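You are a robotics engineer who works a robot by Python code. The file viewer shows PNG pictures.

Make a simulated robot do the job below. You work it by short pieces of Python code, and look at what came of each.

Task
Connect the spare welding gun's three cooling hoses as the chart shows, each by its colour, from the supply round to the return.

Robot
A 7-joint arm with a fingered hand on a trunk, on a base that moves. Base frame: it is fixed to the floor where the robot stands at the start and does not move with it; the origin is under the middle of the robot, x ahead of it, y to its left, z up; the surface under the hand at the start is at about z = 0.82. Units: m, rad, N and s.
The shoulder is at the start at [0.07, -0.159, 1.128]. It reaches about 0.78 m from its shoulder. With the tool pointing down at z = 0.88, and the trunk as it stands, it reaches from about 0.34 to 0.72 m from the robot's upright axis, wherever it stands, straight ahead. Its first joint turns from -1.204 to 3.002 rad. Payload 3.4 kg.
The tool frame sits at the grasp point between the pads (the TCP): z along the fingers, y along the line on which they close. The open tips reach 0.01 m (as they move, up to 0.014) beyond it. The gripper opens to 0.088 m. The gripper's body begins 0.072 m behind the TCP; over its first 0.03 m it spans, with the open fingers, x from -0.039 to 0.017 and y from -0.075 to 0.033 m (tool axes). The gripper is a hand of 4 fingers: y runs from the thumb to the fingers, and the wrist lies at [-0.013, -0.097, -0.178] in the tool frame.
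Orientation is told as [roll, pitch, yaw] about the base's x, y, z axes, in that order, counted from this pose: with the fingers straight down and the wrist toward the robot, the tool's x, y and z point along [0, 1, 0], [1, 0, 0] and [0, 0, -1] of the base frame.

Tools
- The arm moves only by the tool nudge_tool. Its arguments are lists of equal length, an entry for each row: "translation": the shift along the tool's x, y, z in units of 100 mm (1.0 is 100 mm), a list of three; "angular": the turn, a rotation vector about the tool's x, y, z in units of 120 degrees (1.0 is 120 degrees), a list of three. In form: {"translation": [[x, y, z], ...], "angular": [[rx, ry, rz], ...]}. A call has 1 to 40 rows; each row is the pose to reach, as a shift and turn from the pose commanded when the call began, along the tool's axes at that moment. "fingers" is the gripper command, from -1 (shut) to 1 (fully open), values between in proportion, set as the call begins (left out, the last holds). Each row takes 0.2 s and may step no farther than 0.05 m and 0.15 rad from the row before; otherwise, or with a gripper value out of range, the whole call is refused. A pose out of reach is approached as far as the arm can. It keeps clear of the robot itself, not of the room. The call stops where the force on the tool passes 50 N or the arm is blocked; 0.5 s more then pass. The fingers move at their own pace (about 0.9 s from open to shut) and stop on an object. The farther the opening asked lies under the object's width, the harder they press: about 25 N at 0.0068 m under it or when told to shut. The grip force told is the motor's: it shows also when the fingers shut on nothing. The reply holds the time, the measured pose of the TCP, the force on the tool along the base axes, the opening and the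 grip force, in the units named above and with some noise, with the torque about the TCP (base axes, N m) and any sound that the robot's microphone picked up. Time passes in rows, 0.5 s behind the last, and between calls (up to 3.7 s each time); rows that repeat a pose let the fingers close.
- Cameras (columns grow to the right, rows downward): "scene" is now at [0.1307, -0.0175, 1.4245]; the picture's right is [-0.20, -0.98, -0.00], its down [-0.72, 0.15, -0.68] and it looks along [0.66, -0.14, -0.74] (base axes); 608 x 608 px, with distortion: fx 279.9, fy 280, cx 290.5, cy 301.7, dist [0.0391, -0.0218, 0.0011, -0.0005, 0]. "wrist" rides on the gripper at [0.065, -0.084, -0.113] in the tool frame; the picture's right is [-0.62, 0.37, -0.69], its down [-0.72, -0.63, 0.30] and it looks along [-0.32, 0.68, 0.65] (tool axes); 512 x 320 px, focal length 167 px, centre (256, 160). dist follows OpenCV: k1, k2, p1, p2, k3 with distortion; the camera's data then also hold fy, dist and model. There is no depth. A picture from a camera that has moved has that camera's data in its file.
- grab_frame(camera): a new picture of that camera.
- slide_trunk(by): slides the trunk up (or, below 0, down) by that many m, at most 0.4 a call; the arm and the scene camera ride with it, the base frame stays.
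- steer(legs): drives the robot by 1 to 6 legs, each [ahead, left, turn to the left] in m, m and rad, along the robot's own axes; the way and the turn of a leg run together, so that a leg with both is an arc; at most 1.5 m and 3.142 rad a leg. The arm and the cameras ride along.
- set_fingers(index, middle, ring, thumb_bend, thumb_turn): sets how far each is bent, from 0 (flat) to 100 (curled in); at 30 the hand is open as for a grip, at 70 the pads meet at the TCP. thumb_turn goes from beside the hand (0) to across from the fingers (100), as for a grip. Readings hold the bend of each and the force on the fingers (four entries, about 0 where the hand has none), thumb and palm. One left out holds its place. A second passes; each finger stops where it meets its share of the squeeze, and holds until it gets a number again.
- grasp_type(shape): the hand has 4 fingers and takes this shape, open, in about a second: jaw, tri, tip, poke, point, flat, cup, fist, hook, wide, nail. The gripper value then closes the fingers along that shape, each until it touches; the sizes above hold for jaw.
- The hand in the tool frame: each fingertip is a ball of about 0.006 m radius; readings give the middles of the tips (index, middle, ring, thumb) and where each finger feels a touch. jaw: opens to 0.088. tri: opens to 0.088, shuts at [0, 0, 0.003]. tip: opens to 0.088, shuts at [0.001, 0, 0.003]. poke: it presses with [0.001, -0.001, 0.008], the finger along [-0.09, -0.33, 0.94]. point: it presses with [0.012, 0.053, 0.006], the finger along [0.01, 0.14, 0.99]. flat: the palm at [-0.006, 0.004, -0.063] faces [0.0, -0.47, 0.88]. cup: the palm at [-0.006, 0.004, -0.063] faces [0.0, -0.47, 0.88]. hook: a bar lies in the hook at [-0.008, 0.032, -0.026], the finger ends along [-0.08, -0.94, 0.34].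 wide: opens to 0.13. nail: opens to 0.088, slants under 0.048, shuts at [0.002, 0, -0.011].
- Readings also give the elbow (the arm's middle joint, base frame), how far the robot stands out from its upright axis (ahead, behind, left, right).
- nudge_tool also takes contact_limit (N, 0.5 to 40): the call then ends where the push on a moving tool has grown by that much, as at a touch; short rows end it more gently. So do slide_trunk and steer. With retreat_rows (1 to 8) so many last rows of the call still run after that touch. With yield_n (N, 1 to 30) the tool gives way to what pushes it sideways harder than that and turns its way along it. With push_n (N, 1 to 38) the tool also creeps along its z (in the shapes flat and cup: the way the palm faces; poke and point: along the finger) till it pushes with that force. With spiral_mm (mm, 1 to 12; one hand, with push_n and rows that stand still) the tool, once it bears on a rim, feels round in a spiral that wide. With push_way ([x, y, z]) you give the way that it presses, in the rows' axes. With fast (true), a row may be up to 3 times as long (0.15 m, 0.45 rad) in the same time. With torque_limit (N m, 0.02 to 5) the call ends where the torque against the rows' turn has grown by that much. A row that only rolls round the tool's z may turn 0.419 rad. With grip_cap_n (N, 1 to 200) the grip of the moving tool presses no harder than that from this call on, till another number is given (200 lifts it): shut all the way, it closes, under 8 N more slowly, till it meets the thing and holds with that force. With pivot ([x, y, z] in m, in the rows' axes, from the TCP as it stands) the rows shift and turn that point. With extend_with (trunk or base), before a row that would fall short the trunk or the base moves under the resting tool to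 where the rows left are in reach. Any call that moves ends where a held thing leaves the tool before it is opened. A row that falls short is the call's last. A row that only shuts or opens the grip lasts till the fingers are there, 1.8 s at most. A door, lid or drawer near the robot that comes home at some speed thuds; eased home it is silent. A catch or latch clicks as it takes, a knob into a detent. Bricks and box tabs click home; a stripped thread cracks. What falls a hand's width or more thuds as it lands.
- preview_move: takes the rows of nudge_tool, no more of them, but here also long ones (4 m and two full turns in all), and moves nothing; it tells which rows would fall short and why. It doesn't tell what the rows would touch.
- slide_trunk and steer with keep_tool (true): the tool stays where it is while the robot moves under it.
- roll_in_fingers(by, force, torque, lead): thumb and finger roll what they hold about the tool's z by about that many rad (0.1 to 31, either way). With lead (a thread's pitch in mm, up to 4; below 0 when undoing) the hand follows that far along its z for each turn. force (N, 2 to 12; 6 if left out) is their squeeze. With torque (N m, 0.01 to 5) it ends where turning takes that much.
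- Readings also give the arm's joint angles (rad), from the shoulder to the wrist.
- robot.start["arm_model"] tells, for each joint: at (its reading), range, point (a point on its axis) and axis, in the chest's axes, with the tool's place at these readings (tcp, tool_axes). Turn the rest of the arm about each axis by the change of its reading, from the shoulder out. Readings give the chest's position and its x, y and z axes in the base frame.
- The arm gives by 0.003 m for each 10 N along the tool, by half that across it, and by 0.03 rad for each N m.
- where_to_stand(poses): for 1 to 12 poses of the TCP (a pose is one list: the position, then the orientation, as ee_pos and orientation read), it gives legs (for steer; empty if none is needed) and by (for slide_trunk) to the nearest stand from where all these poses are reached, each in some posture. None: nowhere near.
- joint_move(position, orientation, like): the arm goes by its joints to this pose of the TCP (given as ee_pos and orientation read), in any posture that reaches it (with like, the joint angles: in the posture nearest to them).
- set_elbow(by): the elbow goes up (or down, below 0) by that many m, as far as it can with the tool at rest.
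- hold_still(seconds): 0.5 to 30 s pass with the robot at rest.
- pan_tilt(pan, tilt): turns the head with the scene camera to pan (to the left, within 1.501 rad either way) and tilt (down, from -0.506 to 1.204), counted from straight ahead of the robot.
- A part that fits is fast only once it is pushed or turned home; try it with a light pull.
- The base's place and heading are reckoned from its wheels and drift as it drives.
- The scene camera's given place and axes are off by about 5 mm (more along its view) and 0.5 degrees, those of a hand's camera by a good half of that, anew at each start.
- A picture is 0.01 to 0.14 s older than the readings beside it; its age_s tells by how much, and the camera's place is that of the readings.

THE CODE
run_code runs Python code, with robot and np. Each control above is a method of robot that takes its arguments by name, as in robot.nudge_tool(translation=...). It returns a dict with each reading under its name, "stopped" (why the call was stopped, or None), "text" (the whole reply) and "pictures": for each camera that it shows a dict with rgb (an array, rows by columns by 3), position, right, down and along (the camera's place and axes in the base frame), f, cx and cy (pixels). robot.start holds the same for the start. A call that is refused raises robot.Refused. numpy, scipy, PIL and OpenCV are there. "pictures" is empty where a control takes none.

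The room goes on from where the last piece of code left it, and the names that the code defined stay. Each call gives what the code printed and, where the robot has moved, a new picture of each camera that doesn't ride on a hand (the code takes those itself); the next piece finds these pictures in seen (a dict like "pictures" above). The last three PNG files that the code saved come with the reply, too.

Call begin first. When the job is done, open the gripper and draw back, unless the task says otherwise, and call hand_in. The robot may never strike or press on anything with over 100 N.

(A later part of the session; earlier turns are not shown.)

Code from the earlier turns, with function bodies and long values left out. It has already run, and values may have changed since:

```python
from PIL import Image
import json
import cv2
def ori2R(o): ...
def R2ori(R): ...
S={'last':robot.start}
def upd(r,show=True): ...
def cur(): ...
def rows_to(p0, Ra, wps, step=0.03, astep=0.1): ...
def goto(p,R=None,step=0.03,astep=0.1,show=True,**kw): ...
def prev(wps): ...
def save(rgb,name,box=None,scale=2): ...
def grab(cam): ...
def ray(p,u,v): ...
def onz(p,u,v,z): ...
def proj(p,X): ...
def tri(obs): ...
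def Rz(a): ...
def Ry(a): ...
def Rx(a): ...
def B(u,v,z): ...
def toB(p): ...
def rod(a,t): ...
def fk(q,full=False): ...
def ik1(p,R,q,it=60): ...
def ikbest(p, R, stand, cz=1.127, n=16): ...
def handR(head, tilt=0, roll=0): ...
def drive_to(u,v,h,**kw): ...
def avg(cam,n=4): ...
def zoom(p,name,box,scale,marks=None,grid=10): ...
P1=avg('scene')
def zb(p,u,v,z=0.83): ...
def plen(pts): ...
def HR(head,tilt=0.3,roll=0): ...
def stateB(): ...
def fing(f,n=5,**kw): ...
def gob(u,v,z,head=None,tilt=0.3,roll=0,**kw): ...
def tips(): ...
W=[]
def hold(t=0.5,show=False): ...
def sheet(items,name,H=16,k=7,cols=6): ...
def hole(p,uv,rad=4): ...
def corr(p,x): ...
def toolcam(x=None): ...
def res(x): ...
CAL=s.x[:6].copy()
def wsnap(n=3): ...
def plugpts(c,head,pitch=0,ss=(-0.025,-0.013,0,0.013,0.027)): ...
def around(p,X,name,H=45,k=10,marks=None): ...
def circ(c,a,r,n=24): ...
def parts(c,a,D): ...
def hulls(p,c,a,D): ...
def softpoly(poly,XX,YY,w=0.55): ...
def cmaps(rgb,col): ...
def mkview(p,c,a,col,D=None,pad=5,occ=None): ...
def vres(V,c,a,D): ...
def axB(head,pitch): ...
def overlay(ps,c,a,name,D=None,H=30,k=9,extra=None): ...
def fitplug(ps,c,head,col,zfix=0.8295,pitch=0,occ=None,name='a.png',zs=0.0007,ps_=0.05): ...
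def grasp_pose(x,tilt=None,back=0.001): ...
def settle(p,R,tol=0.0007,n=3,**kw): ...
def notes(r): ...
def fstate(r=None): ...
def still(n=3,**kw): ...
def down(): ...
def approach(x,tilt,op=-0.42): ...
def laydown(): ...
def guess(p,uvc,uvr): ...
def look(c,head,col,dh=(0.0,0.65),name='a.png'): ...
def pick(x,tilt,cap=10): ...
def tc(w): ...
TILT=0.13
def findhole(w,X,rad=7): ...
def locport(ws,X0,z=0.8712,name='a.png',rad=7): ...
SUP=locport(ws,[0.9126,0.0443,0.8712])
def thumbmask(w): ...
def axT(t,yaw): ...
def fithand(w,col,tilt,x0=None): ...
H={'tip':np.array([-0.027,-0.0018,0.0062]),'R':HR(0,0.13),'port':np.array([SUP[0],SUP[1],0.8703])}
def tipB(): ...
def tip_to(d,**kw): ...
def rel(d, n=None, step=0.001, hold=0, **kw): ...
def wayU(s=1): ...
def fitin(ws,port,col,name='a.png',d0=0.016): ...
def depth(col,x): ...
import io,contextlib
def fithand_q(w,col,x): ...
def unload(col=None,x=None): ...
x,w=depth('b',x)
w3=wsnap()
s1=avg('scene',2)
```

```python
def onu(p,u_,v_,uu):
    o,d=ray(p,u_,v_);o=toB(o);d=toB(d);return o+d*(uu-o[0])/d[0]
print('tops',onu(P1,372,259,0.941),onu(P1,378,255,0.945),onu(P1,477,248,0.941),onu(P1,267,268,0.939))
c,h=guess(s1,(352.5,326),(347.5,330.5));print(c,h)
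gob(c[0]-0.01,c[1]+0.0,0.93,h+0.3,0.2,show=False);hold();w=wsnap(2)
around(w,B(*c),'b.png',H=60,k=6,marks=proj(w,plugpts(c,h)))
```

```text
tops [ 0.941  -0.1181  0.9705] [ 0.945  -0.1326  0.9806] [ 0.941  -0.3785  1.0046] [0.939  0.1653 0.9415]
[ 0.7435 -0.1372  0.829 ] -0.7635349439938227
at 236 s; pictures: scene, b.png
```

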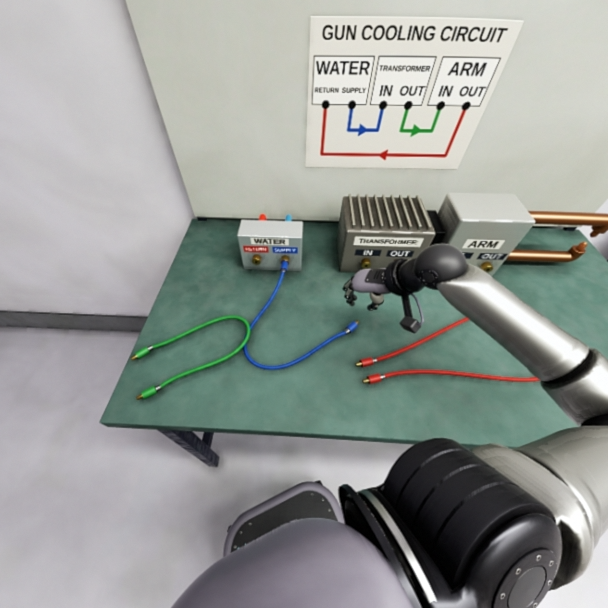

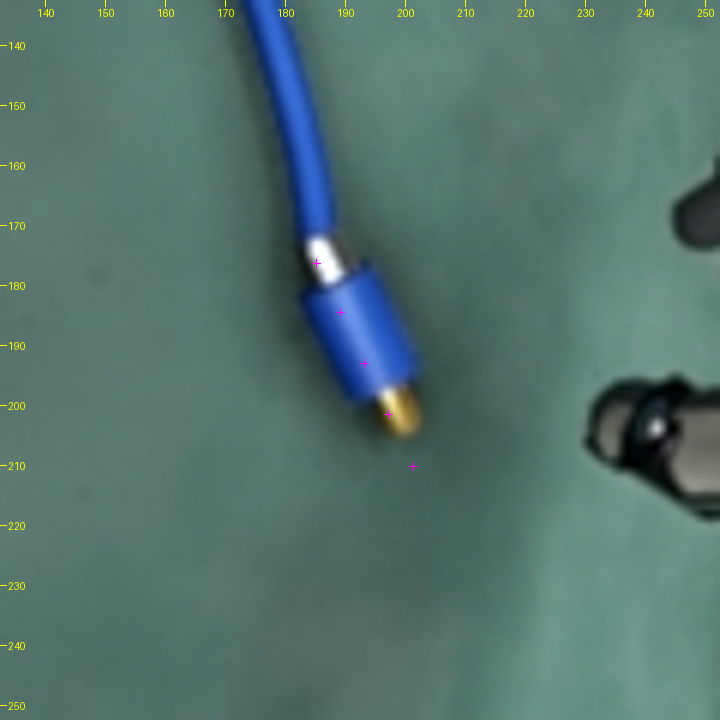

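```python
x=fitplug([w],c,h,'b',name=None)
xb2,ws=look(x,x[3],'b',dh=(0.6,0.0))
def grasp_pose(x,tilt=None,back=0.0015):
    tilt=TILT if tilt is None else tilt
    R=HR(x[3],tilt);c=B(x[0],x[1],0.828)-axB(x[3],0)*back
    return c-R[:,2]*0.003-R[:,1]*0.0005,R
TILT=0.14
G=pick(xb2,TILT)
x=fithand(G['w0'],'b',TILT);x=fithand(G['w1'],'b',TILT)
overlay([tc(G['w1'])],x[:3],axT(*x[3:]),'b.png',H=32,k=10)
```

```text
plug [ 0.7399 -0.1306  0.8296 -0.7899  0.0069] cost 9.0
plug [ 0.7382 -0.1304  0.8302 -0.7727 -0.0166] cost 29.7
settled err [ 0.0008 -0.0023  0.0003] 0.007
[-0.0014  0.0032  0.0062]
t 245.3 stop stopped in row 9: the force on the tool changed by as much as was asked; the commanded pose now lies on the row's line, as far along as the tool got pos [0.652, -0.3665, 0.8306] ori [-0.133, -0.001, 0.462] F [-0.5, -0.5, -0.2] T [0.0, -0.01, 0.0] w 0.0255 gf 0.1
   > stopped in row 9: the force on the tool changed by as much as was asked; the commanded pose now lies on the row's line, as far along as the tool got
[ 0.0001 -0.0002 -0.0004] [0.8265 0.8277 0.8805 0.8269]
t 246.3 stop None pos [0.6516, -0.366, 0.831] ori [-0.135, -0.006, 0.462] F [-0.2, -0.4, 3.2] T [0.07, -0.03, 0.01] w 0.0238 gf 0.1
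   > mean force: [0.05, 0.67, 2.0]
   > touch: [[0.0112, 0.0193, 0.01], -, -, -]
t 248.3 stop None pos [0.6523, -0.3666, 0.8309] ori [-0.135, -0.004, 0.462] F [-0.1, -0.5, 2.6] T [0.08, 0.01, 0.02] w 0.0119 gf 10.0
   > mean force: [0.11, 0.23, 2.24]
   > touch: [[0.0077, 0.0083, 0.005], [-0.0074, 0.0089, 0.0028], -, [0.0003, -0.0094, 0.0025]]
   tips [[0.0065, 0.0111, 0.0044], [-0.007, 0.0125, 0.0032], [-0.0209, -0.0047, -0.0539], [0.0004, -0.0132, 0.002]] ff [8.5, 4.1, 0.0, 0.1, 10.5, 0.0]
in hand {'c': array([-0.0011,  0.0003,  0.0031]), 'a': array([-0.9909, -0.0019,  0.1346]), 'tilt': 0.14}
   > touch: [[0.0069, 0.0064, 0.0036], [-0.0071, 0.0078, 0.0026], -, [-0.0001, -0.0094, 0.0016]]
t 251.2 stop None pos [0.6526, -0.3675, 0.8776] ori [-0.139, 0.005, 0.461] F [0.5, 0.1, 0.0] T [-0.01, -0.01, 0.0] w 0.0113 gf 9.4
   > touch: [[0.0082, 0.0066, 0.0044], [-0.0075, 0.0085, 0.0034], -, [0.0006, -0.0091, 0.002]]
   tips [[0.008, 0.0107, 0.004], [-0.007, 0.0125, 0.0032], [-0.0211, -0.0044, -0.0565], [0.0024, -0.0134, 0.0015]] ff [6.1, 4.0, 0.0, 0.1, 10.2, 0.1]
hand fit [-0.0038 -0.0004  0.003   0.0806 -0.0023] tip [-0.0287 -0.0004  0.005 ] cost 18.4
hand fit [-0.0022 -0.0006  0.0031  0.1091  0.0015] tip [-0.0271 -0.0006  0.0058] cost 57.0
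at 251 s; pictures: scene, a.png, b.png
```

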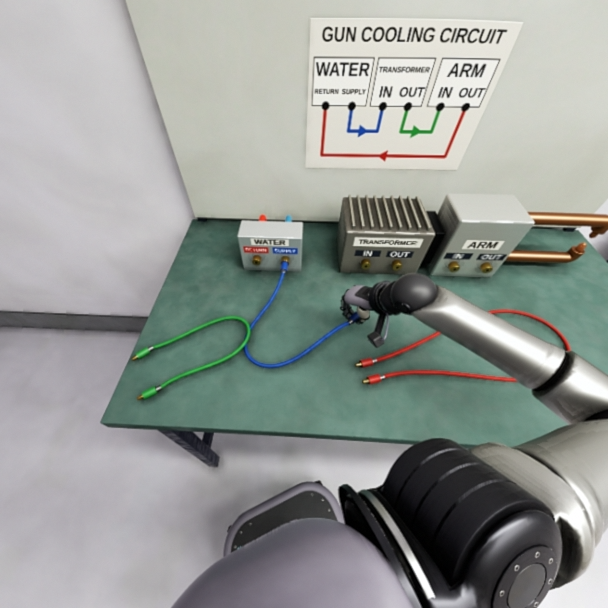

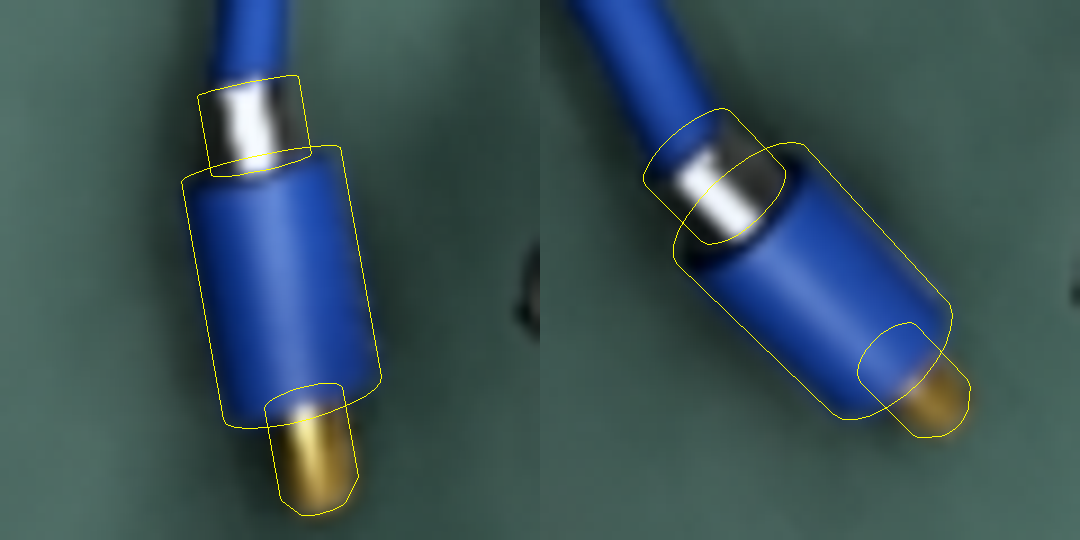

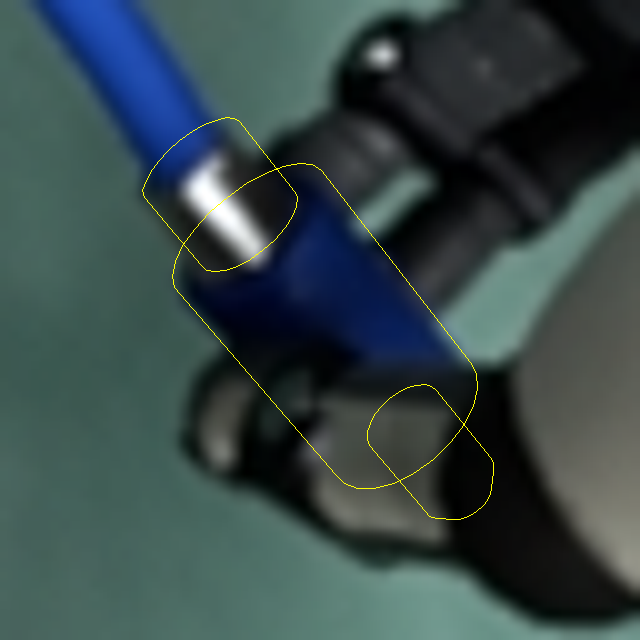

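```python
TOFF=np.array([244.7,198])-proj(toolcam(),[0,-0.0138,0.002])[0];print(TOFF)
def thumbmask(w):
    hx,hy=proj(toolcam(),w['ft'][3])[0]+TOFF
    m=np.zeros((320,512),np.uint8)
    poly=np.array([(-13,4),(-11,-4),(-7,-7.5),(3,-8.5),(10,-6.5),(21,-6.5),(30,-25),(60,-25),(60,30),(-13,30)])+[hx,hy]
    cv2.fillPoly(m,[poly.round().astype(np.int32)],1);return m.astype(float)
def wsnap(n=3):
    p=corr(avg('wrist',n),CAL);p['tcp'],p['R']=cur();p['q']=S['last']['joint angles'];p['cal']=CAL.copy();p['ft']=np.array(S['last']['fingertips']);W.append(p);return p
def notes(r):
    for l in r['text'].split('\n'):
        k=l.split(':')[0]
        if k not in ('clock','ee_pos','orientation','force','ft_torque','gripper_width','grip_force','shape','bend','finger forces','fingertips','joint angles','elbow','trunk travel left (down, up)','robot x, y, heading','stands out','chest position','chest axes','head pan, tilt','mean force') and not l.startswith('at ') and not l.startswith('joints allow') and (k!='touch' or S.get('touch')):
            print('   >',l[:150])
def survey(P,col,x0=None):
    ws=[]
    for d in [(-0.10,-0.012,0.005),(-0.072,0.017,0.024),(-0.055,0.027,0.014),(-0.062,0.003,0.034)]:
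        r=gob(*(np.array(P)+d),0,TILT,step=0.01,astep=0.05,show=False);hold()
        assert not r['stopped'],r['stopped']
        ws.append(wsnap())
    X=locport(ws,P)
    xs=np.array([fithand(w,col,TILT,x0) for w in ws]);x=np.median(xs,0)
    overlay([tc(ws[-1])],x[:3],axT(*x[3:]),'b.png',H=32,k=10);fstate()
    return X,x,ws
TIN,xh,ws=survey([0.9127,-0.1773,0.8712],'b')
```

```text
[2.9475 0.8701]
port [ 0.9128 -0.1785  0.8714] [ 0.1 -1.5 -0.2 -0.6 -0.4  0.3  0.5  1.8  0.2]
hand fit [-0.0014 -0.0007  0.003   0.1581 -0.0032] tip [-0.0261 -0.0008  0.0069] cost 13.8
hand fit [-0.0019 -0.001   0.003   0.1222 -0.0025] tip [-0.0268 -0.001   0.006 ] cost 9.3
hand fit [-0.002  -0.0009  0.003   0.1184 -0.0025] tip [-0.0269 -0.001   0.006 ] cost 8.6
hand fit [-0.0023 -0.0007  0.003   0.0931 -0.0025] tip [-0.0272 -0.0008  0.0053] cost 8.5
   tips [[0.008, 0.0107, 0.004], [-0.0086, 0.012, 0.0035], [-0.0211, -0.0044, -0.0565], [0.0011, -0.0132, 0.0033]] ff [5.7, 3.6, 0.0, 0.0, 9.2, 0.0]
at 261 s; pictures: scene, a.png, b.png
```

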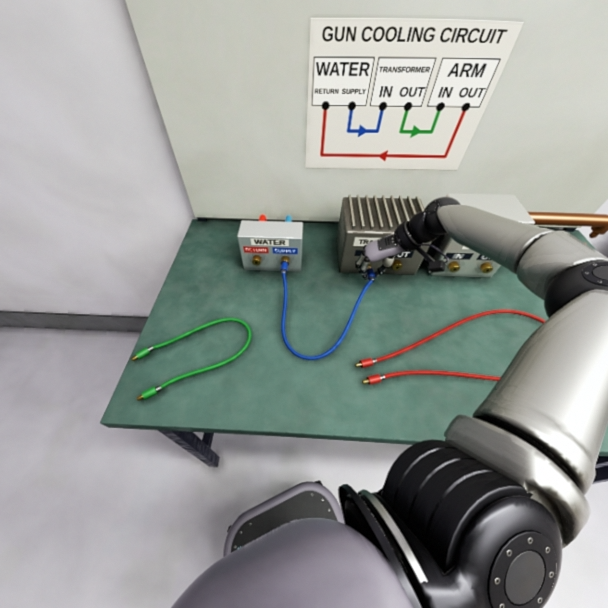

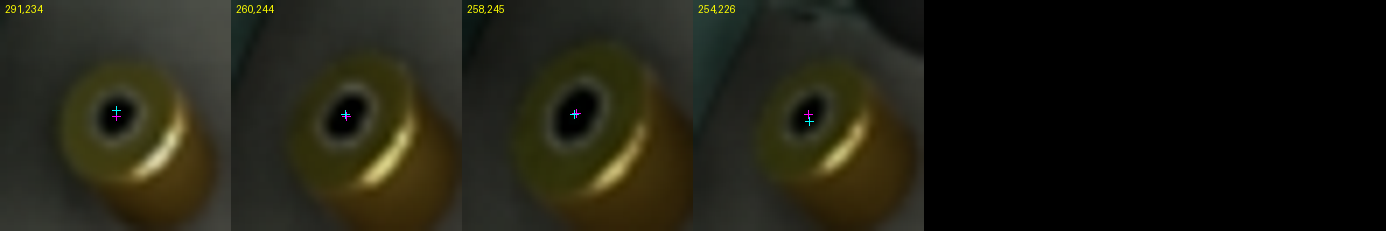

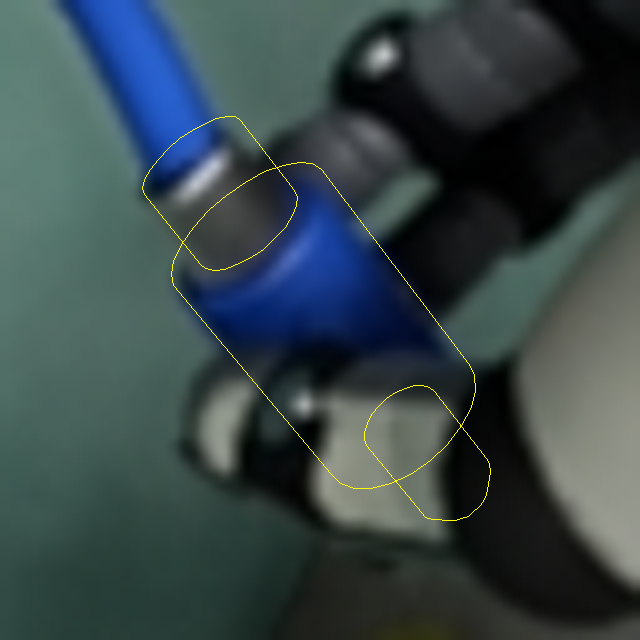

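```python
def meanF():
    r=hold(0.5);notes(r)
    for l in r['text'].split('\n'):
        if l.startswith('mean force'): return toB(json.loads(l.split(':')[1]))
    return toB(r['force'])
def setH(X,x,tilt=None):
    H['tip']=x[:3]+axT(*x[3:])*0.025;H['R']=HR(0,TILT if tilt is None else tilt);H['port']=np.array([X[0],X[1]+0.001,0.8696])
def feed():
    tip_to([-0.025,0,0],step=0.008);tip_to([-0.006,0,0],step=0.004)
    e=tipB()
    if np.hypot(e[1],e[2])>0.0012: rel([0,-e[1]*0.6,-e[2]*0.6],n=1,hold=1)
    for k in range(5):
        rel([0.0125-tipB()[0],0,0],step=0.001,contact_limit=3.5)
        F=meanF();d=tipB()[0];print('   mean F',F.round(1),'depth',round(d*1000,1))
        if d>0.0065: return True
        l=F[1:];n=np.linalg.norm(l)
        if n>0.3: l=l/n*min(0.0012,0.0005+n*0.0004);rel([-0.001,l[0],l[1]],n=2)
    return False
setH(TIN,xh)
prev([(B(*(H['port']+[0.016,0,0]))-H['R']@H['tip'],H['R'])])
ok=feed();print(ok)
xh,w=depth('b',xh);save(w['rgb'],'b.png',(200,130,320,250),7)
```

```text
every row is in reach
fingertips at the last pose, as now bent (base frame): [[0.79, -0.454, 0.868], [0.805, -0.458, 0.872], [0.804, -0.475, 0.932], [0.788, -0.479, 0.87]]
  tip [-24.4  -1.    0.7] F [ 0.3 -0.1 -1. ] ff [5.6, 3.7, 0.0, 0.0, 9.2, 0.1] stop False
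  tip [-5.1  0.7 -0.1] F [ 0.2 -0.2 -1. ] ff [5.6, 3.6, 0.0, 0.1, 9.2, 0.0] stop False
   > stopped in row 10: the force on the tool changed by as much as was asked; the commanded pose now lies on the row's line, as far along as the tool got
  tip [0.9 0.6 1.7] F [-1.5 -0.3 -1. ] ff [6.8, 3.6, 0.1, 0.0, 10.3, 0.0] w 0.0111
   mean F [-1.3  0.2 -0.4] depth 0.9
  tip [0.9 0.6 1.7] F [-1.9  0.2 -1.1] ff [6.9, 3.7, 0.0, 0.0, 10.3, 0.1] w 0.0111
   > stopped in row 5: the force on the tool changed by as much as was asked; the commanded pose now lies on the row's line, as far along as the tool got
  tip [1.4 0.7 1.4] F [-3.2  0.   0. ] ff [6.8, 3.8, 0.0, 0.1, 10.1, 0.0] w 0.0112
   mean F [-3.4 -0.  -0. ] depth 1.4
   > stopped in row 5: the force on the tool changed by as much as was asked; the commanded pose now lies on the row's line, as far along as the tool got
  tip [1.3 0.3 1. ] F [-4.3 -0.1 -0.4] ff [6.9, 3.7, 0.0, 0.0, 10.1, 0.0] w 0.0112
   mean F [-4.1  0.3  0.4] depth 1.3
  tip [0.9 0.5 1.2] F [-1.5  0.1 -0.2] ff [6.8, 3.5, 0.1, 0.0, 10.4, 0.0] w 0.0112
   > stopped in row 4: the force on the tool changed by as much as was asked; the commanded pose now lies on the row's line, as far along as the tool got
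  tip [1.7 0.5 2.3] F [-4.4 -0.5 -0.6] ff [5.9, 3.7, 0.0, 0.1, 10.0, 0.0] w 0.0111
   mean F [-3.8 -0.4 -0.3] depth 1.6
  tip [ 0.5 -0.5  0.5] F [-2.5 -0.1 -0.8] ff [5.7, 4.1, 0.1, 0.1, 10.0, 0.0] w 0.0111
   > stopped in row 4: the force on the tool changed by as much as was asked; the commanded pose now lies on the row's line, as far along as the tool got
  tip [ 0.8 -0.6  0.5] F [-3.6 -0.4 -1.2] ff [5.9, 4.0, 0.0, 0.0, 9.8, 0.1] w 0.0111
   mean F [-3.8  0.2 -0.2] depth 0.8
  tip [1.1 0.7 0.2] F [-1.2  0.2  0.7] ff [5.5, 3.8, 0.1, 0.0, 9.3, 0.0] w 0.0101
False
     barrel x in hand -2.1  gap 10.8
at 277 s; pictures: scene, b.png
```

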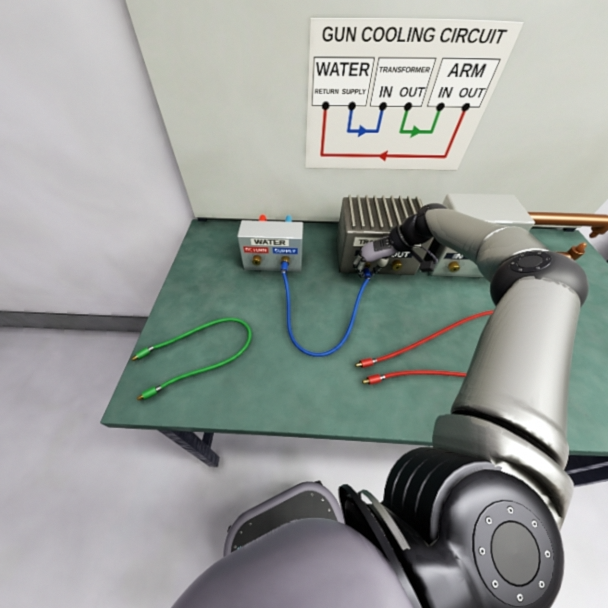

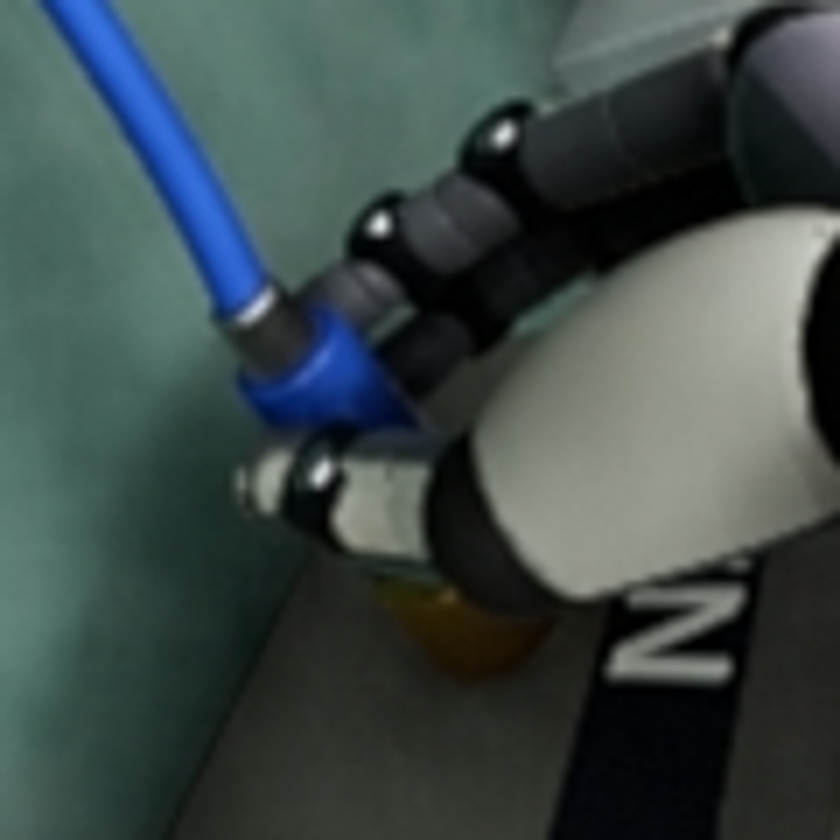

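```python
def touches(n=6):
    out=[];tp=[]
    for i in range(n):
        r=hold(0.5);tp.append(r['fingertips'])
        l=[l for l in r['text'].split('\n') if l.startswith('touch')][0]
        t=json.loads(l.split(':')[1].replace('-,','null,').replace('-]','null]'));out.append([t[0],t[1],t[3]])
    o=np.mean(out,0);print('touch',o.round(4).tolist(),'yaw',round((o[1,1]-o[0,1])/(o[0,0]-o[1,0]),3),'pitch',round((o[1,2]-o[0,2])/(o[0,0]-o[1,0]),3));return o
rel([-0.005,0,0],n=3,hold=1)
o=touches()
def szoom(name='a.png'):
    s1=avg('scene',6);uv=proj(s1,B(*H['port']))[0];zoom(s1,name,(int(uv[0])-25,int(uv[1])-20,int(uv[0])+25,int(uv[1])+25),18,grid=5);return s1
s2=szoom()
```

```text
tip [-3.9  0.9 -0. ] F [-0.5 -0.8 -0.5] ff [5.6, 4.2, 0.0, 0.0, 9.7, 0.0] w 0.0101
touch [[0.0071, 0.007, 0.0032], [-0.0072, 0.0076, 0.003], [0.0002, -0.0089, 0.0031]] yaw 0.041 pitch -0.016
at 281 s; pictures: scene, a.png
```

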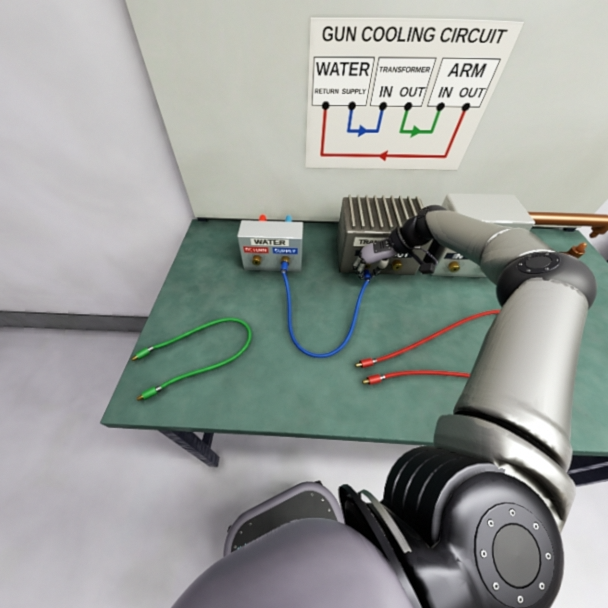

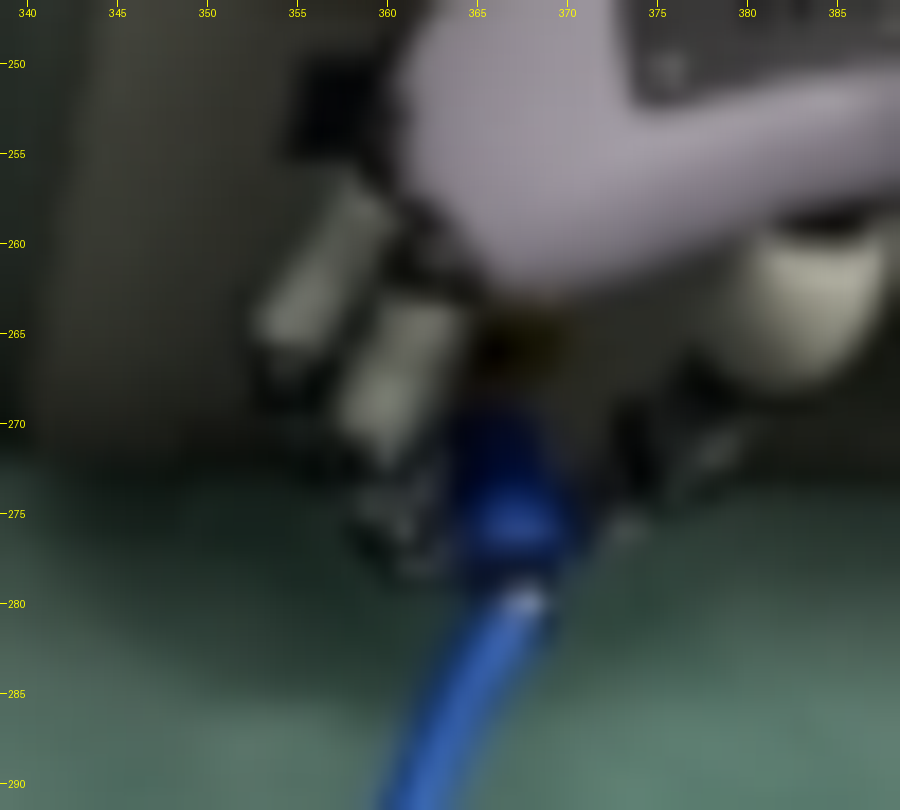

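```python
def probe(offs):
    for (dv,dz) in offs:
        e=tipB()
        if e[0]>-0.002: rel([-0.0035-e[0],0,0],n=2);e=tipB()
        rel([0,dv-e[1],dz-e[2]],n=2,hold=1)
        for k in range(3):
            rel([0.0125-tipB()[0],0,0],step=0.001,contact_limit=3.2)
            F=meanF();d=tipB()[0];print('   mean F',F.round(1),'depth',round(d*1000,1))
            if d>0.0065: return True
            l=F[1:]+[0,0.3];n=np.linalg.norm(l)
            if n<0.7 and d<0.0025:break
            l=l/n*min(0.0012,0.0005+n*0.0004);rel([-0.001,l[0],l[1]],n=2)
    return False
ok=probe([(-0.0022,0.001)]);print(ok)
```

```text
tip [-5.  -2.6 -0.1] F [ 0.6  0.3 -0.5] ff [6.3, 4.0, 0.0, 0.1, 10.2, 0.0] w 0.0104
   > stopped in row 12: the force on the tool changed by as much as was asked; the commanded pose now lies on the row's line, as far along as the tool got
  tip [ 4.1 -2.2  0.7] F [-1.   0.2 -0.2] ff [5.9, 4.0, 0.1, 0.1, 9.8, 0.0] w 0.0112
   mean F [-0.9  0.5 -0. ] depth 4.1
  tip [ 4.1 -2.2  0.7] F [-0.7 -0.1  0.1] ff [5.8, 3.9, 0.0, 0.0, 9.7, 0.0] w 0.0112
   > stopped in row 4: the force on the tool changed by as much as was asked; the commanded pose now lies on the row's line, as far along as the tool got
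  tip [ 4.3 -1.6  0.6] F [-1.4 -1.  -0.4] ff [6.0, 3.4, 0.0, 0.0, 9.7, 0.0] w 0.0116
   mean F [-1.  -0.1 -0.1] depth 4.3
  tip [ 4.3 -1.7  0.7] F [-1.1  0.  -0.1] ff [5.9, 3.6, 0.1, 0.0, 9.6, 0.1] w 0.0116
   > stopped in row 6: the force on the tool changed by as much as was asked; the commanded pose now lies on the row's line, as far along as the tool got
  tip [ 3.6 -2.   2. ] F [-1.9 -0.1 -0.9] ff [5.7, 3.7, 0.0, 0.1, 9.6, 0.1] w 0.0119
   mean F [-3.  -0.6 -0. ] depth 3.6
  tip [ 4.3 -2.6  2.4] F [-1.4 -0.2 -0.3] ff [5.6, 4.2, 0.0, 0.0, 9.5, 0.1] w 0.0119
False
at 291 s; pictures: scene
```

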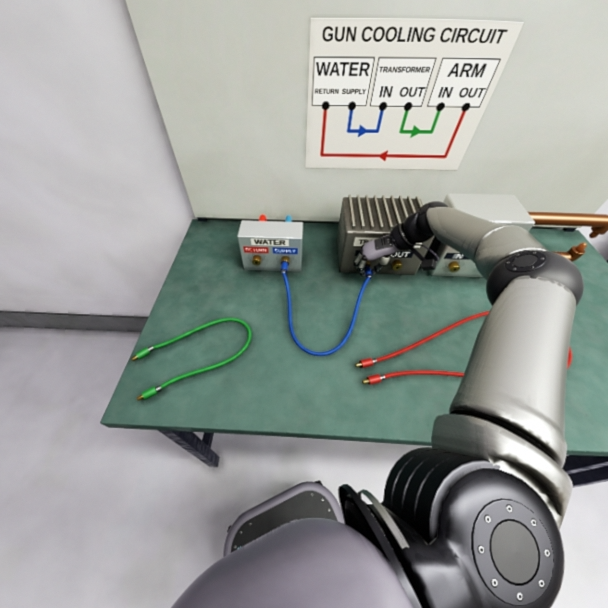

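```python
def turn_about_tip(rvB,n=2):
    R=cur()[1];rv=R.T@B(*rvB)
    r=robot.nudge_tool(translation=[[0,0,0]]*n,angular=[(rv*(i+1)/n/(2*np.pi/3)).tolist() for i in range(n)],pivot=H['tip'].tolist());upd(r,False);notes(r)
    print('  tip',(tipB()*1000).round(1),'F',toB(r['force']).round(1),'ff',r['finger forces'])
turn_about_tip([0,0,-0.04])
rel([0.010,0,0],step=0.001,contact_limit=7);F=meanF();print(F.round(1));xh,w=depth('b',xh)
```

```text
tip [ 4.3 -3.3  1.1] F [-0.9  0.2 -1.3] ff [5.5, 3.7, 0.0, 0.0, 9.7, 0.0]
   > stopped in row 9: the force on the tool changed by as much as was asked; the commanded pose now lies on the row's line, as far along as the tool got
  tip [ 7.7 -2.4  3.4] F [-3.9  1.9 -0.1] ff [6.3, 3.9, 0.0, 0.0, 9.2, 0.1] w 0.0111
[-4.2  1.  -0.6]
     barrel x in hand -1.1  gap 5.1
at 295 s; pictures: scene
```

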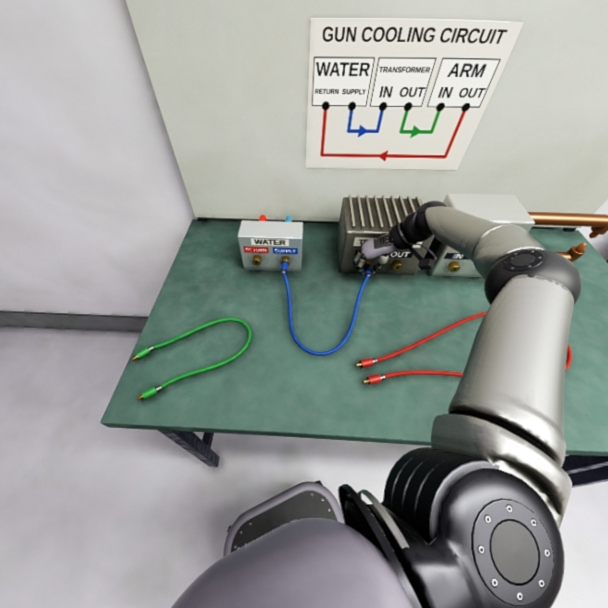

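```python
def push_to(Fmax,col,x,cap,stepmm=2.0,n=8,slipmax=0.004):
    F=toB(S['last']['force'])
    for i in range(n):
        r=rel([stepmm/1000,np.clip(F[1]/5000,-.0005,.0005),np.clip((F[2]+0.2)/5000,-.0005,.0005)],step=0.001,hold=2,grip_cap_n=cap,fingers=-1);x,w=depth(col,x)
        F=toB(r['force'])
        if 'snap' in r['text']: return True,x
        if F[0]<-Fmax or x[0]>slipmax:break
    return False,x
sn,xh=push_to(15,'b',xh,19,slipmax=0.002)
unload();xh,w=depth('b',xh)
rel([-0.002,0,0],n=2,hold=2);xh,w=depth('b',xh)
```

```text
tip [10.2 -2.2  2.1] F [-5.   0.3 -0.5] ff [10.0, 8.1, 0.1, 0.1, 18.0, 0.0] w 0.0092
     barrel x in hand -1.3  gap 2.5
  tip [10.  -2.1  1.6] F [-8.4 -0.8 -1.2] ff [11.4, 8.5, 0.0, 0.1, 19.2, 0.0] w 0.0095
     barrel x in hand -0.6  gap 3.3
  tip [11.5 -2.3  1.8] F [-10.5   1.3  -0.3] ff [10.9, 8.4, 0.0, 0.0, 17.6, 0.0] w 0.0086
     barrel x in hand -0.2  gap 2.3
  tip [12.7 -1.1  1.7] F [-12.2   0.8   0.5] ff [12.3, 8.2, 0.1, 0.1, 19.4, 0.0] w 0.0095
     barrel x in hand 1.3  gap 2.5
  tip [15.5 -2.4  2.3] F [-9.5  0.6  1.6] ff [12.9, 7.9, 0.1, 0.0, 19.8, 0.1] w 0.0093
     barrel x in hand 2.7  gap 1.2
  tip [13.4 -1.9  2.9] F [-5.8 -0.9 -0.3] ff [10.6, 7.3, 0.1, 0.1, 18.3, 0.0] w 0.0098
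  tip [12.1 -2.   2.7] F [-1.9  0.8  0.2] ff [10.6, 7.9, 0.0, 0.0, 18.2, 0.0] w 0.0098
     barrel x in hand 0.7  gap 2.5
  tip [10.4 -2.3  2.2] F [ 1.9 -1.1  0.3] ff [9.7, 7.5, 0.0, 0.0, 17.9, 0.1] w 0.0096
     barrel x in hand -0.4  gap 3.2
at 304 s; pictures: scene
```

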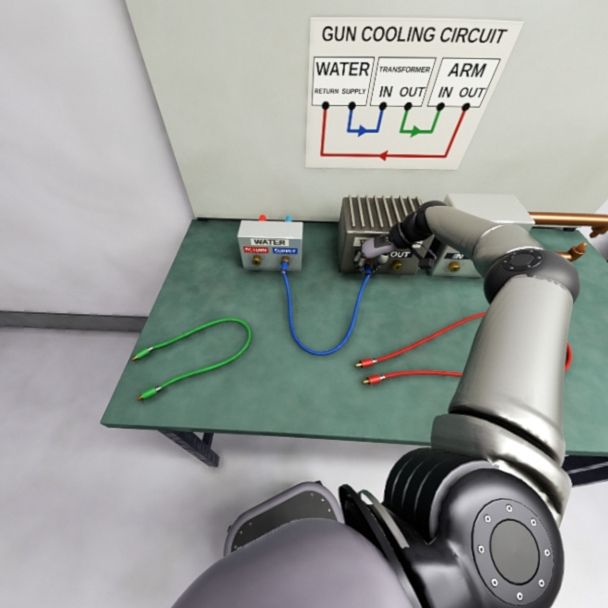

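```python
def regrip(col,x,xb=-0.009,tilt=0.2):
    p,R=cur();c=p+R@np.array([x[0],x[1],0.003]);cb=toB(c);print('barrel',cb)
    r=fing(-0.45,n=3)
    Rn=HR(0,tilt);cb[2]=np.clip(cb[2],0.8695,0.8715)
    pn=B(*cb)-Rn@np.array([xb,-0.0005,0.0025+(-xb)*np.tan(tilt)*0.8])
    goto(pn,Rn,step=0.003,astep=0.03,show=False);settle(pn,Rn,n=1)
    w0=wsnap(2)
    r=still(6,fingers=-1,grip_cap_n=22);fstate()
    w=wsnap(2);x=fithand(w,col,tilt,np.array([xb,-0.001,0.003,tilt,0]));H['tip']=x[:3]+axT(*x[3:])*0.025;H['R']=Rn
    M=Image.new('RGB',(1200,600))
    for j,q in enumerate((w0,w)):M.paste(Image.fromarray(q['rgb']).crop((200,130,320,250)).resize((600,600),Image.BICUBIC),(600*j,0))
    M.save('a.png');return x
rel([0.001,0,0],n=1,hold=1)
xh=regrip('b',xh);xh,w=depth('b',xh)
```

```text
tip [10.2 -2.3  2. ] F [ 1.3 -1.5  0.6] ff [9.6, 7.3, 0.0, 0.1, 18.0, 0.1] w 0.0096
barrel [ 0.8965 -0.1794  0.8708]
t 306.1 stop None pos [0.7863, -0.4648, 0.8735] ori [-0.142, -0.002, 1.194] F [-0.6, 0.5, -0.4] T [0.01, -0.01, 0.02] w 0.0232 gf 0.0
settled err [-0.0011  0.0013  0.    ] 0.003
t 309.6 stop None pos [0.7772, -0.4623, 0.8721] ori [-0.202, 0.0, 1.236] F [-2.5, 0.9, 0.4] T [0.01, 0.01, 0.01] w 0.0064 gf 22.6
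   tips [[0.0056, 0.0075, 0.004], [-0.0067, 0.0104, 0.0029], [-0.0208, -0.006, -0.0516], [0.0008, -0.0123, 0.003]] ff [10.6, 11.4, 0.1, 0.0, 22.1, 0.0]
hand fit [-0.0111 -0.0009  0.003   0.2467 -0.003 ] tip [-0.0353 -0.001   0.0091] cost 6.8
     barrel x in hand -11.1  gap 1.9
at 310 s; pictures: scene, a.png
```

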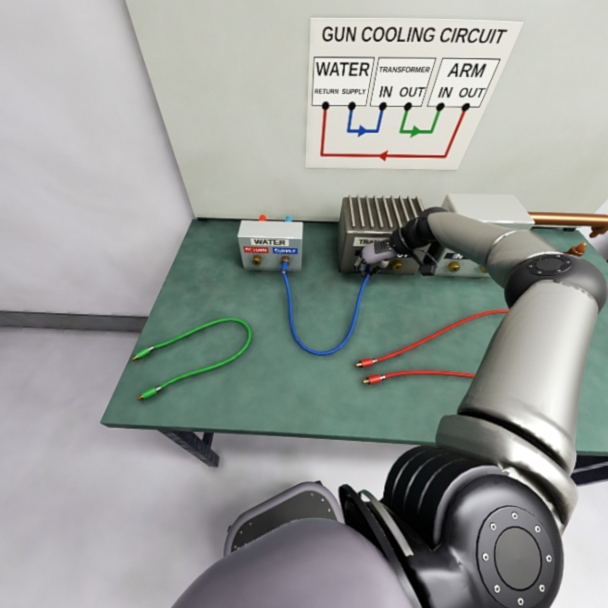

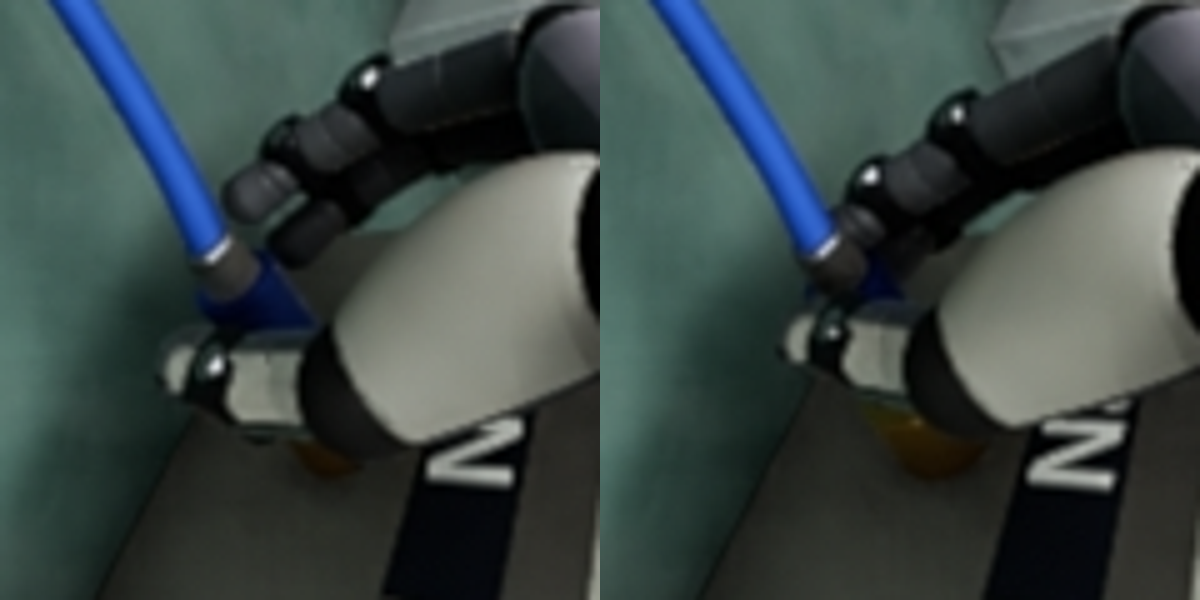

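```python
r=rel([0.004,0,0],step=0.001,hold=2,grip_cap_n=25,fingers=-1);xh,w=depth('b',xh)
sn='snap' in r['text']
if not sn: sn,xh=push_to(33,'b',xh,25,n=9,slipmax=0.0)
print(sn)
```

```text
tip [11.7  0.6  1.6] F [-9.   3.3  0.5] ff [11.6, 13.8, 0.0, 0.0, 25.4, 0.0] w 0.005
     barrel x in hand -10.9  gap 0.5
  tip [12.1  0.9  2.1] F [-12.5   3.3   0. ] ff [11.1, 13.8, 0.0, 0.0, 24.8, 0.1] w 0.005
     barrel x in hand -10.8  gap 0.1
  tip [11.2  0.7  2.2] F [-13.7   2.5  -0.4] ff [11.4, 13.7, 0.0, 0.0, 24.4, 0.0] w 0.005
     barrel x in hand -9.7  gap 2.1
  tip [13.  -0.2  1.1] F [-17.8   3.    0.2] ff [12.1, 13.1, 0.1, 0.0, 24.0, 0.0] w 0.005
     barrel x in hand -8.7  gap 1.3
  tip [13.5  1.8  1.4] F [-20.7   1.4  -0.1] ff [12.9, 12.9, 0.0, 0.0, 24.0, 0.0] w 0.0049
     barrel x in hand -7.8  gap 1.7
  tip [15.3  2.3  0.2] F [-22.2   1.4   0.3] ff [14.0, 12.7, 0.0, 0.1, 23.9, 0.0] w 0.0049
     barrel x in hand -6.7  gap 0.9
  tip [15.4  1.5  1.6] F [-25.4   1.8   1. ] ff [15.9, 13.0, 0.0, 0.1, 23.9, 0.0] w 0.0048
     barrel x in hand -5.8  gap 1.7
  tip [15.   2.7  1.6] F [-27.2   0.6   0.4] ff [17.8, 12.4, 0.1, 0.0, 23.9, 0.0] w 0.0047
     barrel x in hand -4.6  gap 3.3
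  tip [16.3  2.1 -0.3] F [-30.4   0.5  -0.1] ff [19.5, 12.5, 0.0, 0.0, 24.0, 0.0] w 0.0047
     barrel x in hand -3.9  gap 2.7
  tip [17.6  1.9  1.3] F [-35.7  -0.4   0.2] ff [21.9, 13.2, 0.0, 0.0, 24.0, 0.0] w 0.0045
     barrel x in hand -2.7  gap 2.6
False
at 321 s; pictures: scene
```

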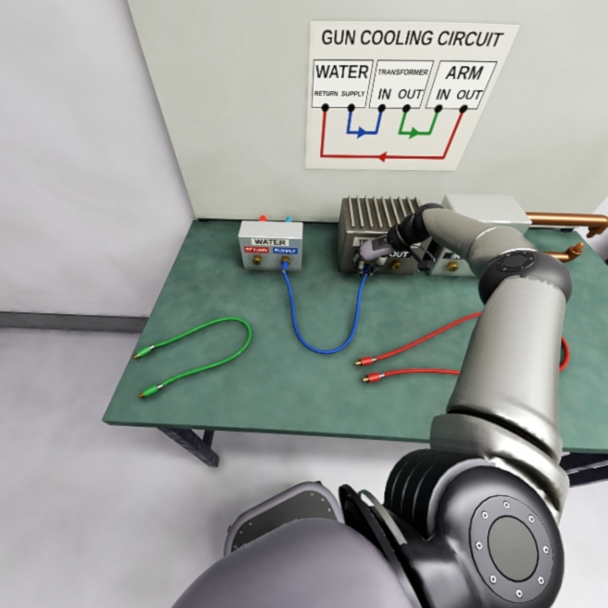

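```python
def wrench(n=3):
    Fs=[];Ts=[]
    for i in range(n):
        r=hold(0.5);notes(r);Fs.append(r['force']);Ts.append(r['ft_torque'])
    F=toB(np.mean(Fs,0));T=toB(np.mean(Ts,0));p=toB(cur()[0]);M=T+np.cross(p-H['port'],F)
    print('F',F.round(1),'T',T.round(3),'M at mouth',M.round(3),'tcp-mouth',((p-H['port'])*1000).round(1));return F,M
S['touch']=True
F,M=wrench();fstate();S['touch']=False
w=wsnap(2);save(w['rgb'],'a.png',(200,130,320,250),7)
s2=szoom('b.png')
```

```text
> touch: [[0.0107, 0.0075, 0.0029], [-0.0108, 0.0072, 0.0024], -, [0.0068, -0.0083, 0.0005]]
   > touch: [[0.0106, 0.0069, 0.0024], [-0.0111, 0.0071, 0.0028], -, [0.0073, -0.0085, 0.0011]]
   > touch: [[0.0115, 0.007, 0.0033], [-0.0121, 0.0078, 0.0032], -, [0.0075, -0.0081, 0.0008]]
F [-35.3  -0.1   0.2] T [-0.014  0.08   0.297] M at mouth [-0.013 -0.044  0.374] tcp-mouth [-18.8   2.2   3.6]
   tips [[0.0121, 0.0083, 0.005], [-0.0121, 0.0099, 0.0024], [-0.0214, -0.0045, -0.0554], [0.0086, -0.011, 0.0031]] ff [22.0, 13.1, 0.0, 0.1, 24.0, 0.1]
at 323 s; pictures: scene, a.png, b.png
```

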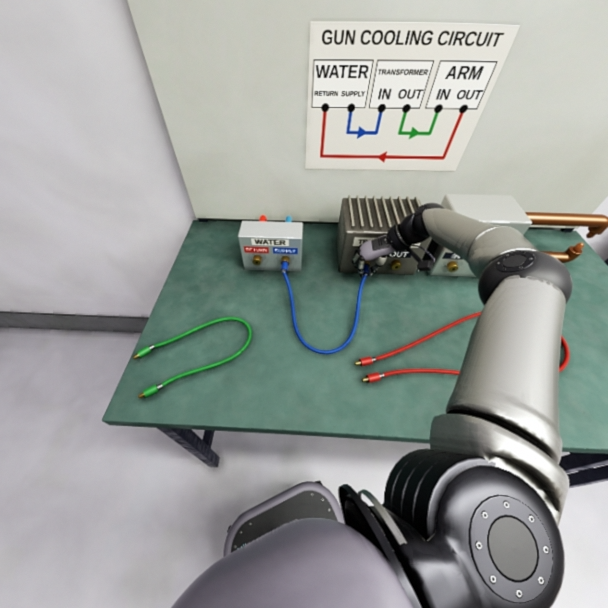

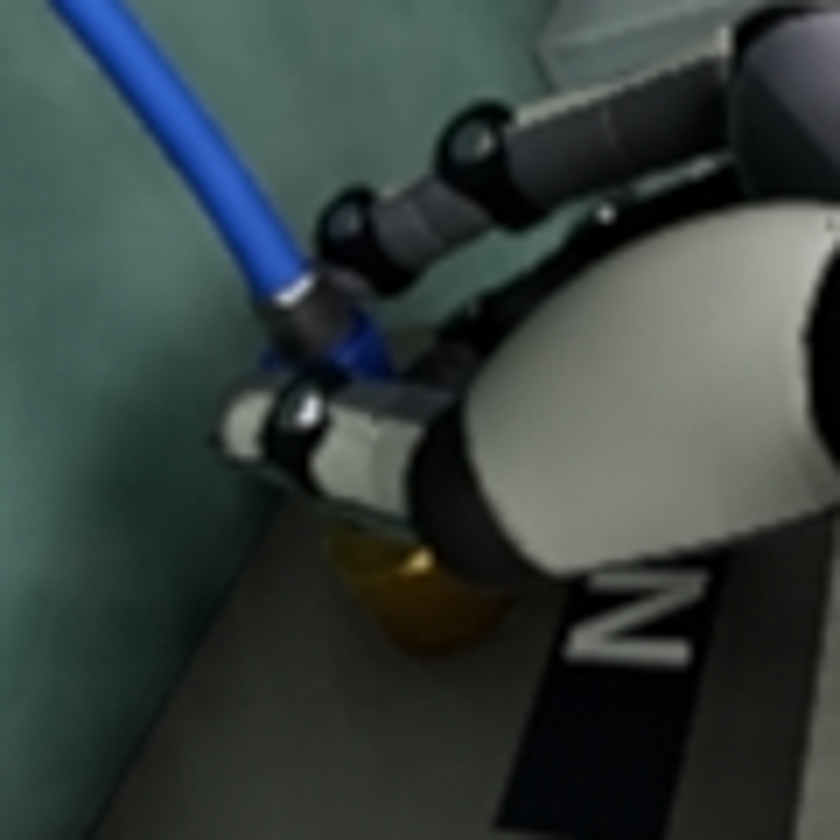

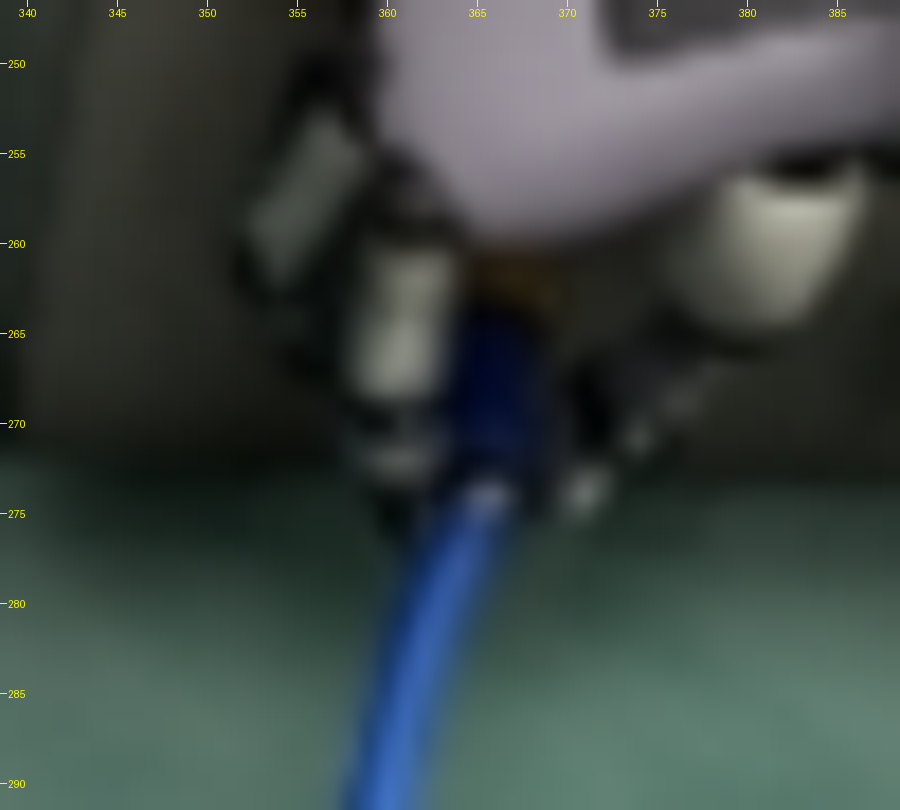

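```python
def FM(r):
    F=toB(r['force']);T=toB(r['ft_torque']);p=toB(r['ee_pos']);M=T+np.cross(p-H['port']-[0.004,0,0],F);print('     M',M.round(2));return F,M
r=rel([-0.0015,-0.0015,0],n=2,hold=2);F,M=FM(r)
for i in range(3):
    if 'snap' in r['text'] or M[2]<0.12:break
    r=rel([0,-0.0015,0],n=2,hold=2);F,M=FM(r)
```

```text
tip [17.5  1.8  1.3] F [-32.2   1.3  -0.7] ff [21.4, 13.6, 0.1, 0.0, 23.8, 0.0] w 0.0045
     M [ 0.01 -0.04  0.33]
  tip [17.6  1.6  1.5] F [-31.7   2.7   0.4] ff [22.0, 14.6, 0.1, 0.0, 24.0, 0.0] w 0.0044
     M [ 0.   -0.02  0.26]
  tip [17.   0.7  1.5] F [-31.8   4.    0.4] ff [22.4, 15.1, 0.1, 0.1, 24.1, 0.0] w 0.004
     M [-0.03 -0.02  0.3 ]
  tip [17.   0.2  1.7] F [-30.    6.4  -0.1] ff [22.7, 15.6, 0.1, 0.1, 23.8, 0.0] w 0.004
     M [-0.02 -0.04  0.21]
at 326 s; pictures: scene
```

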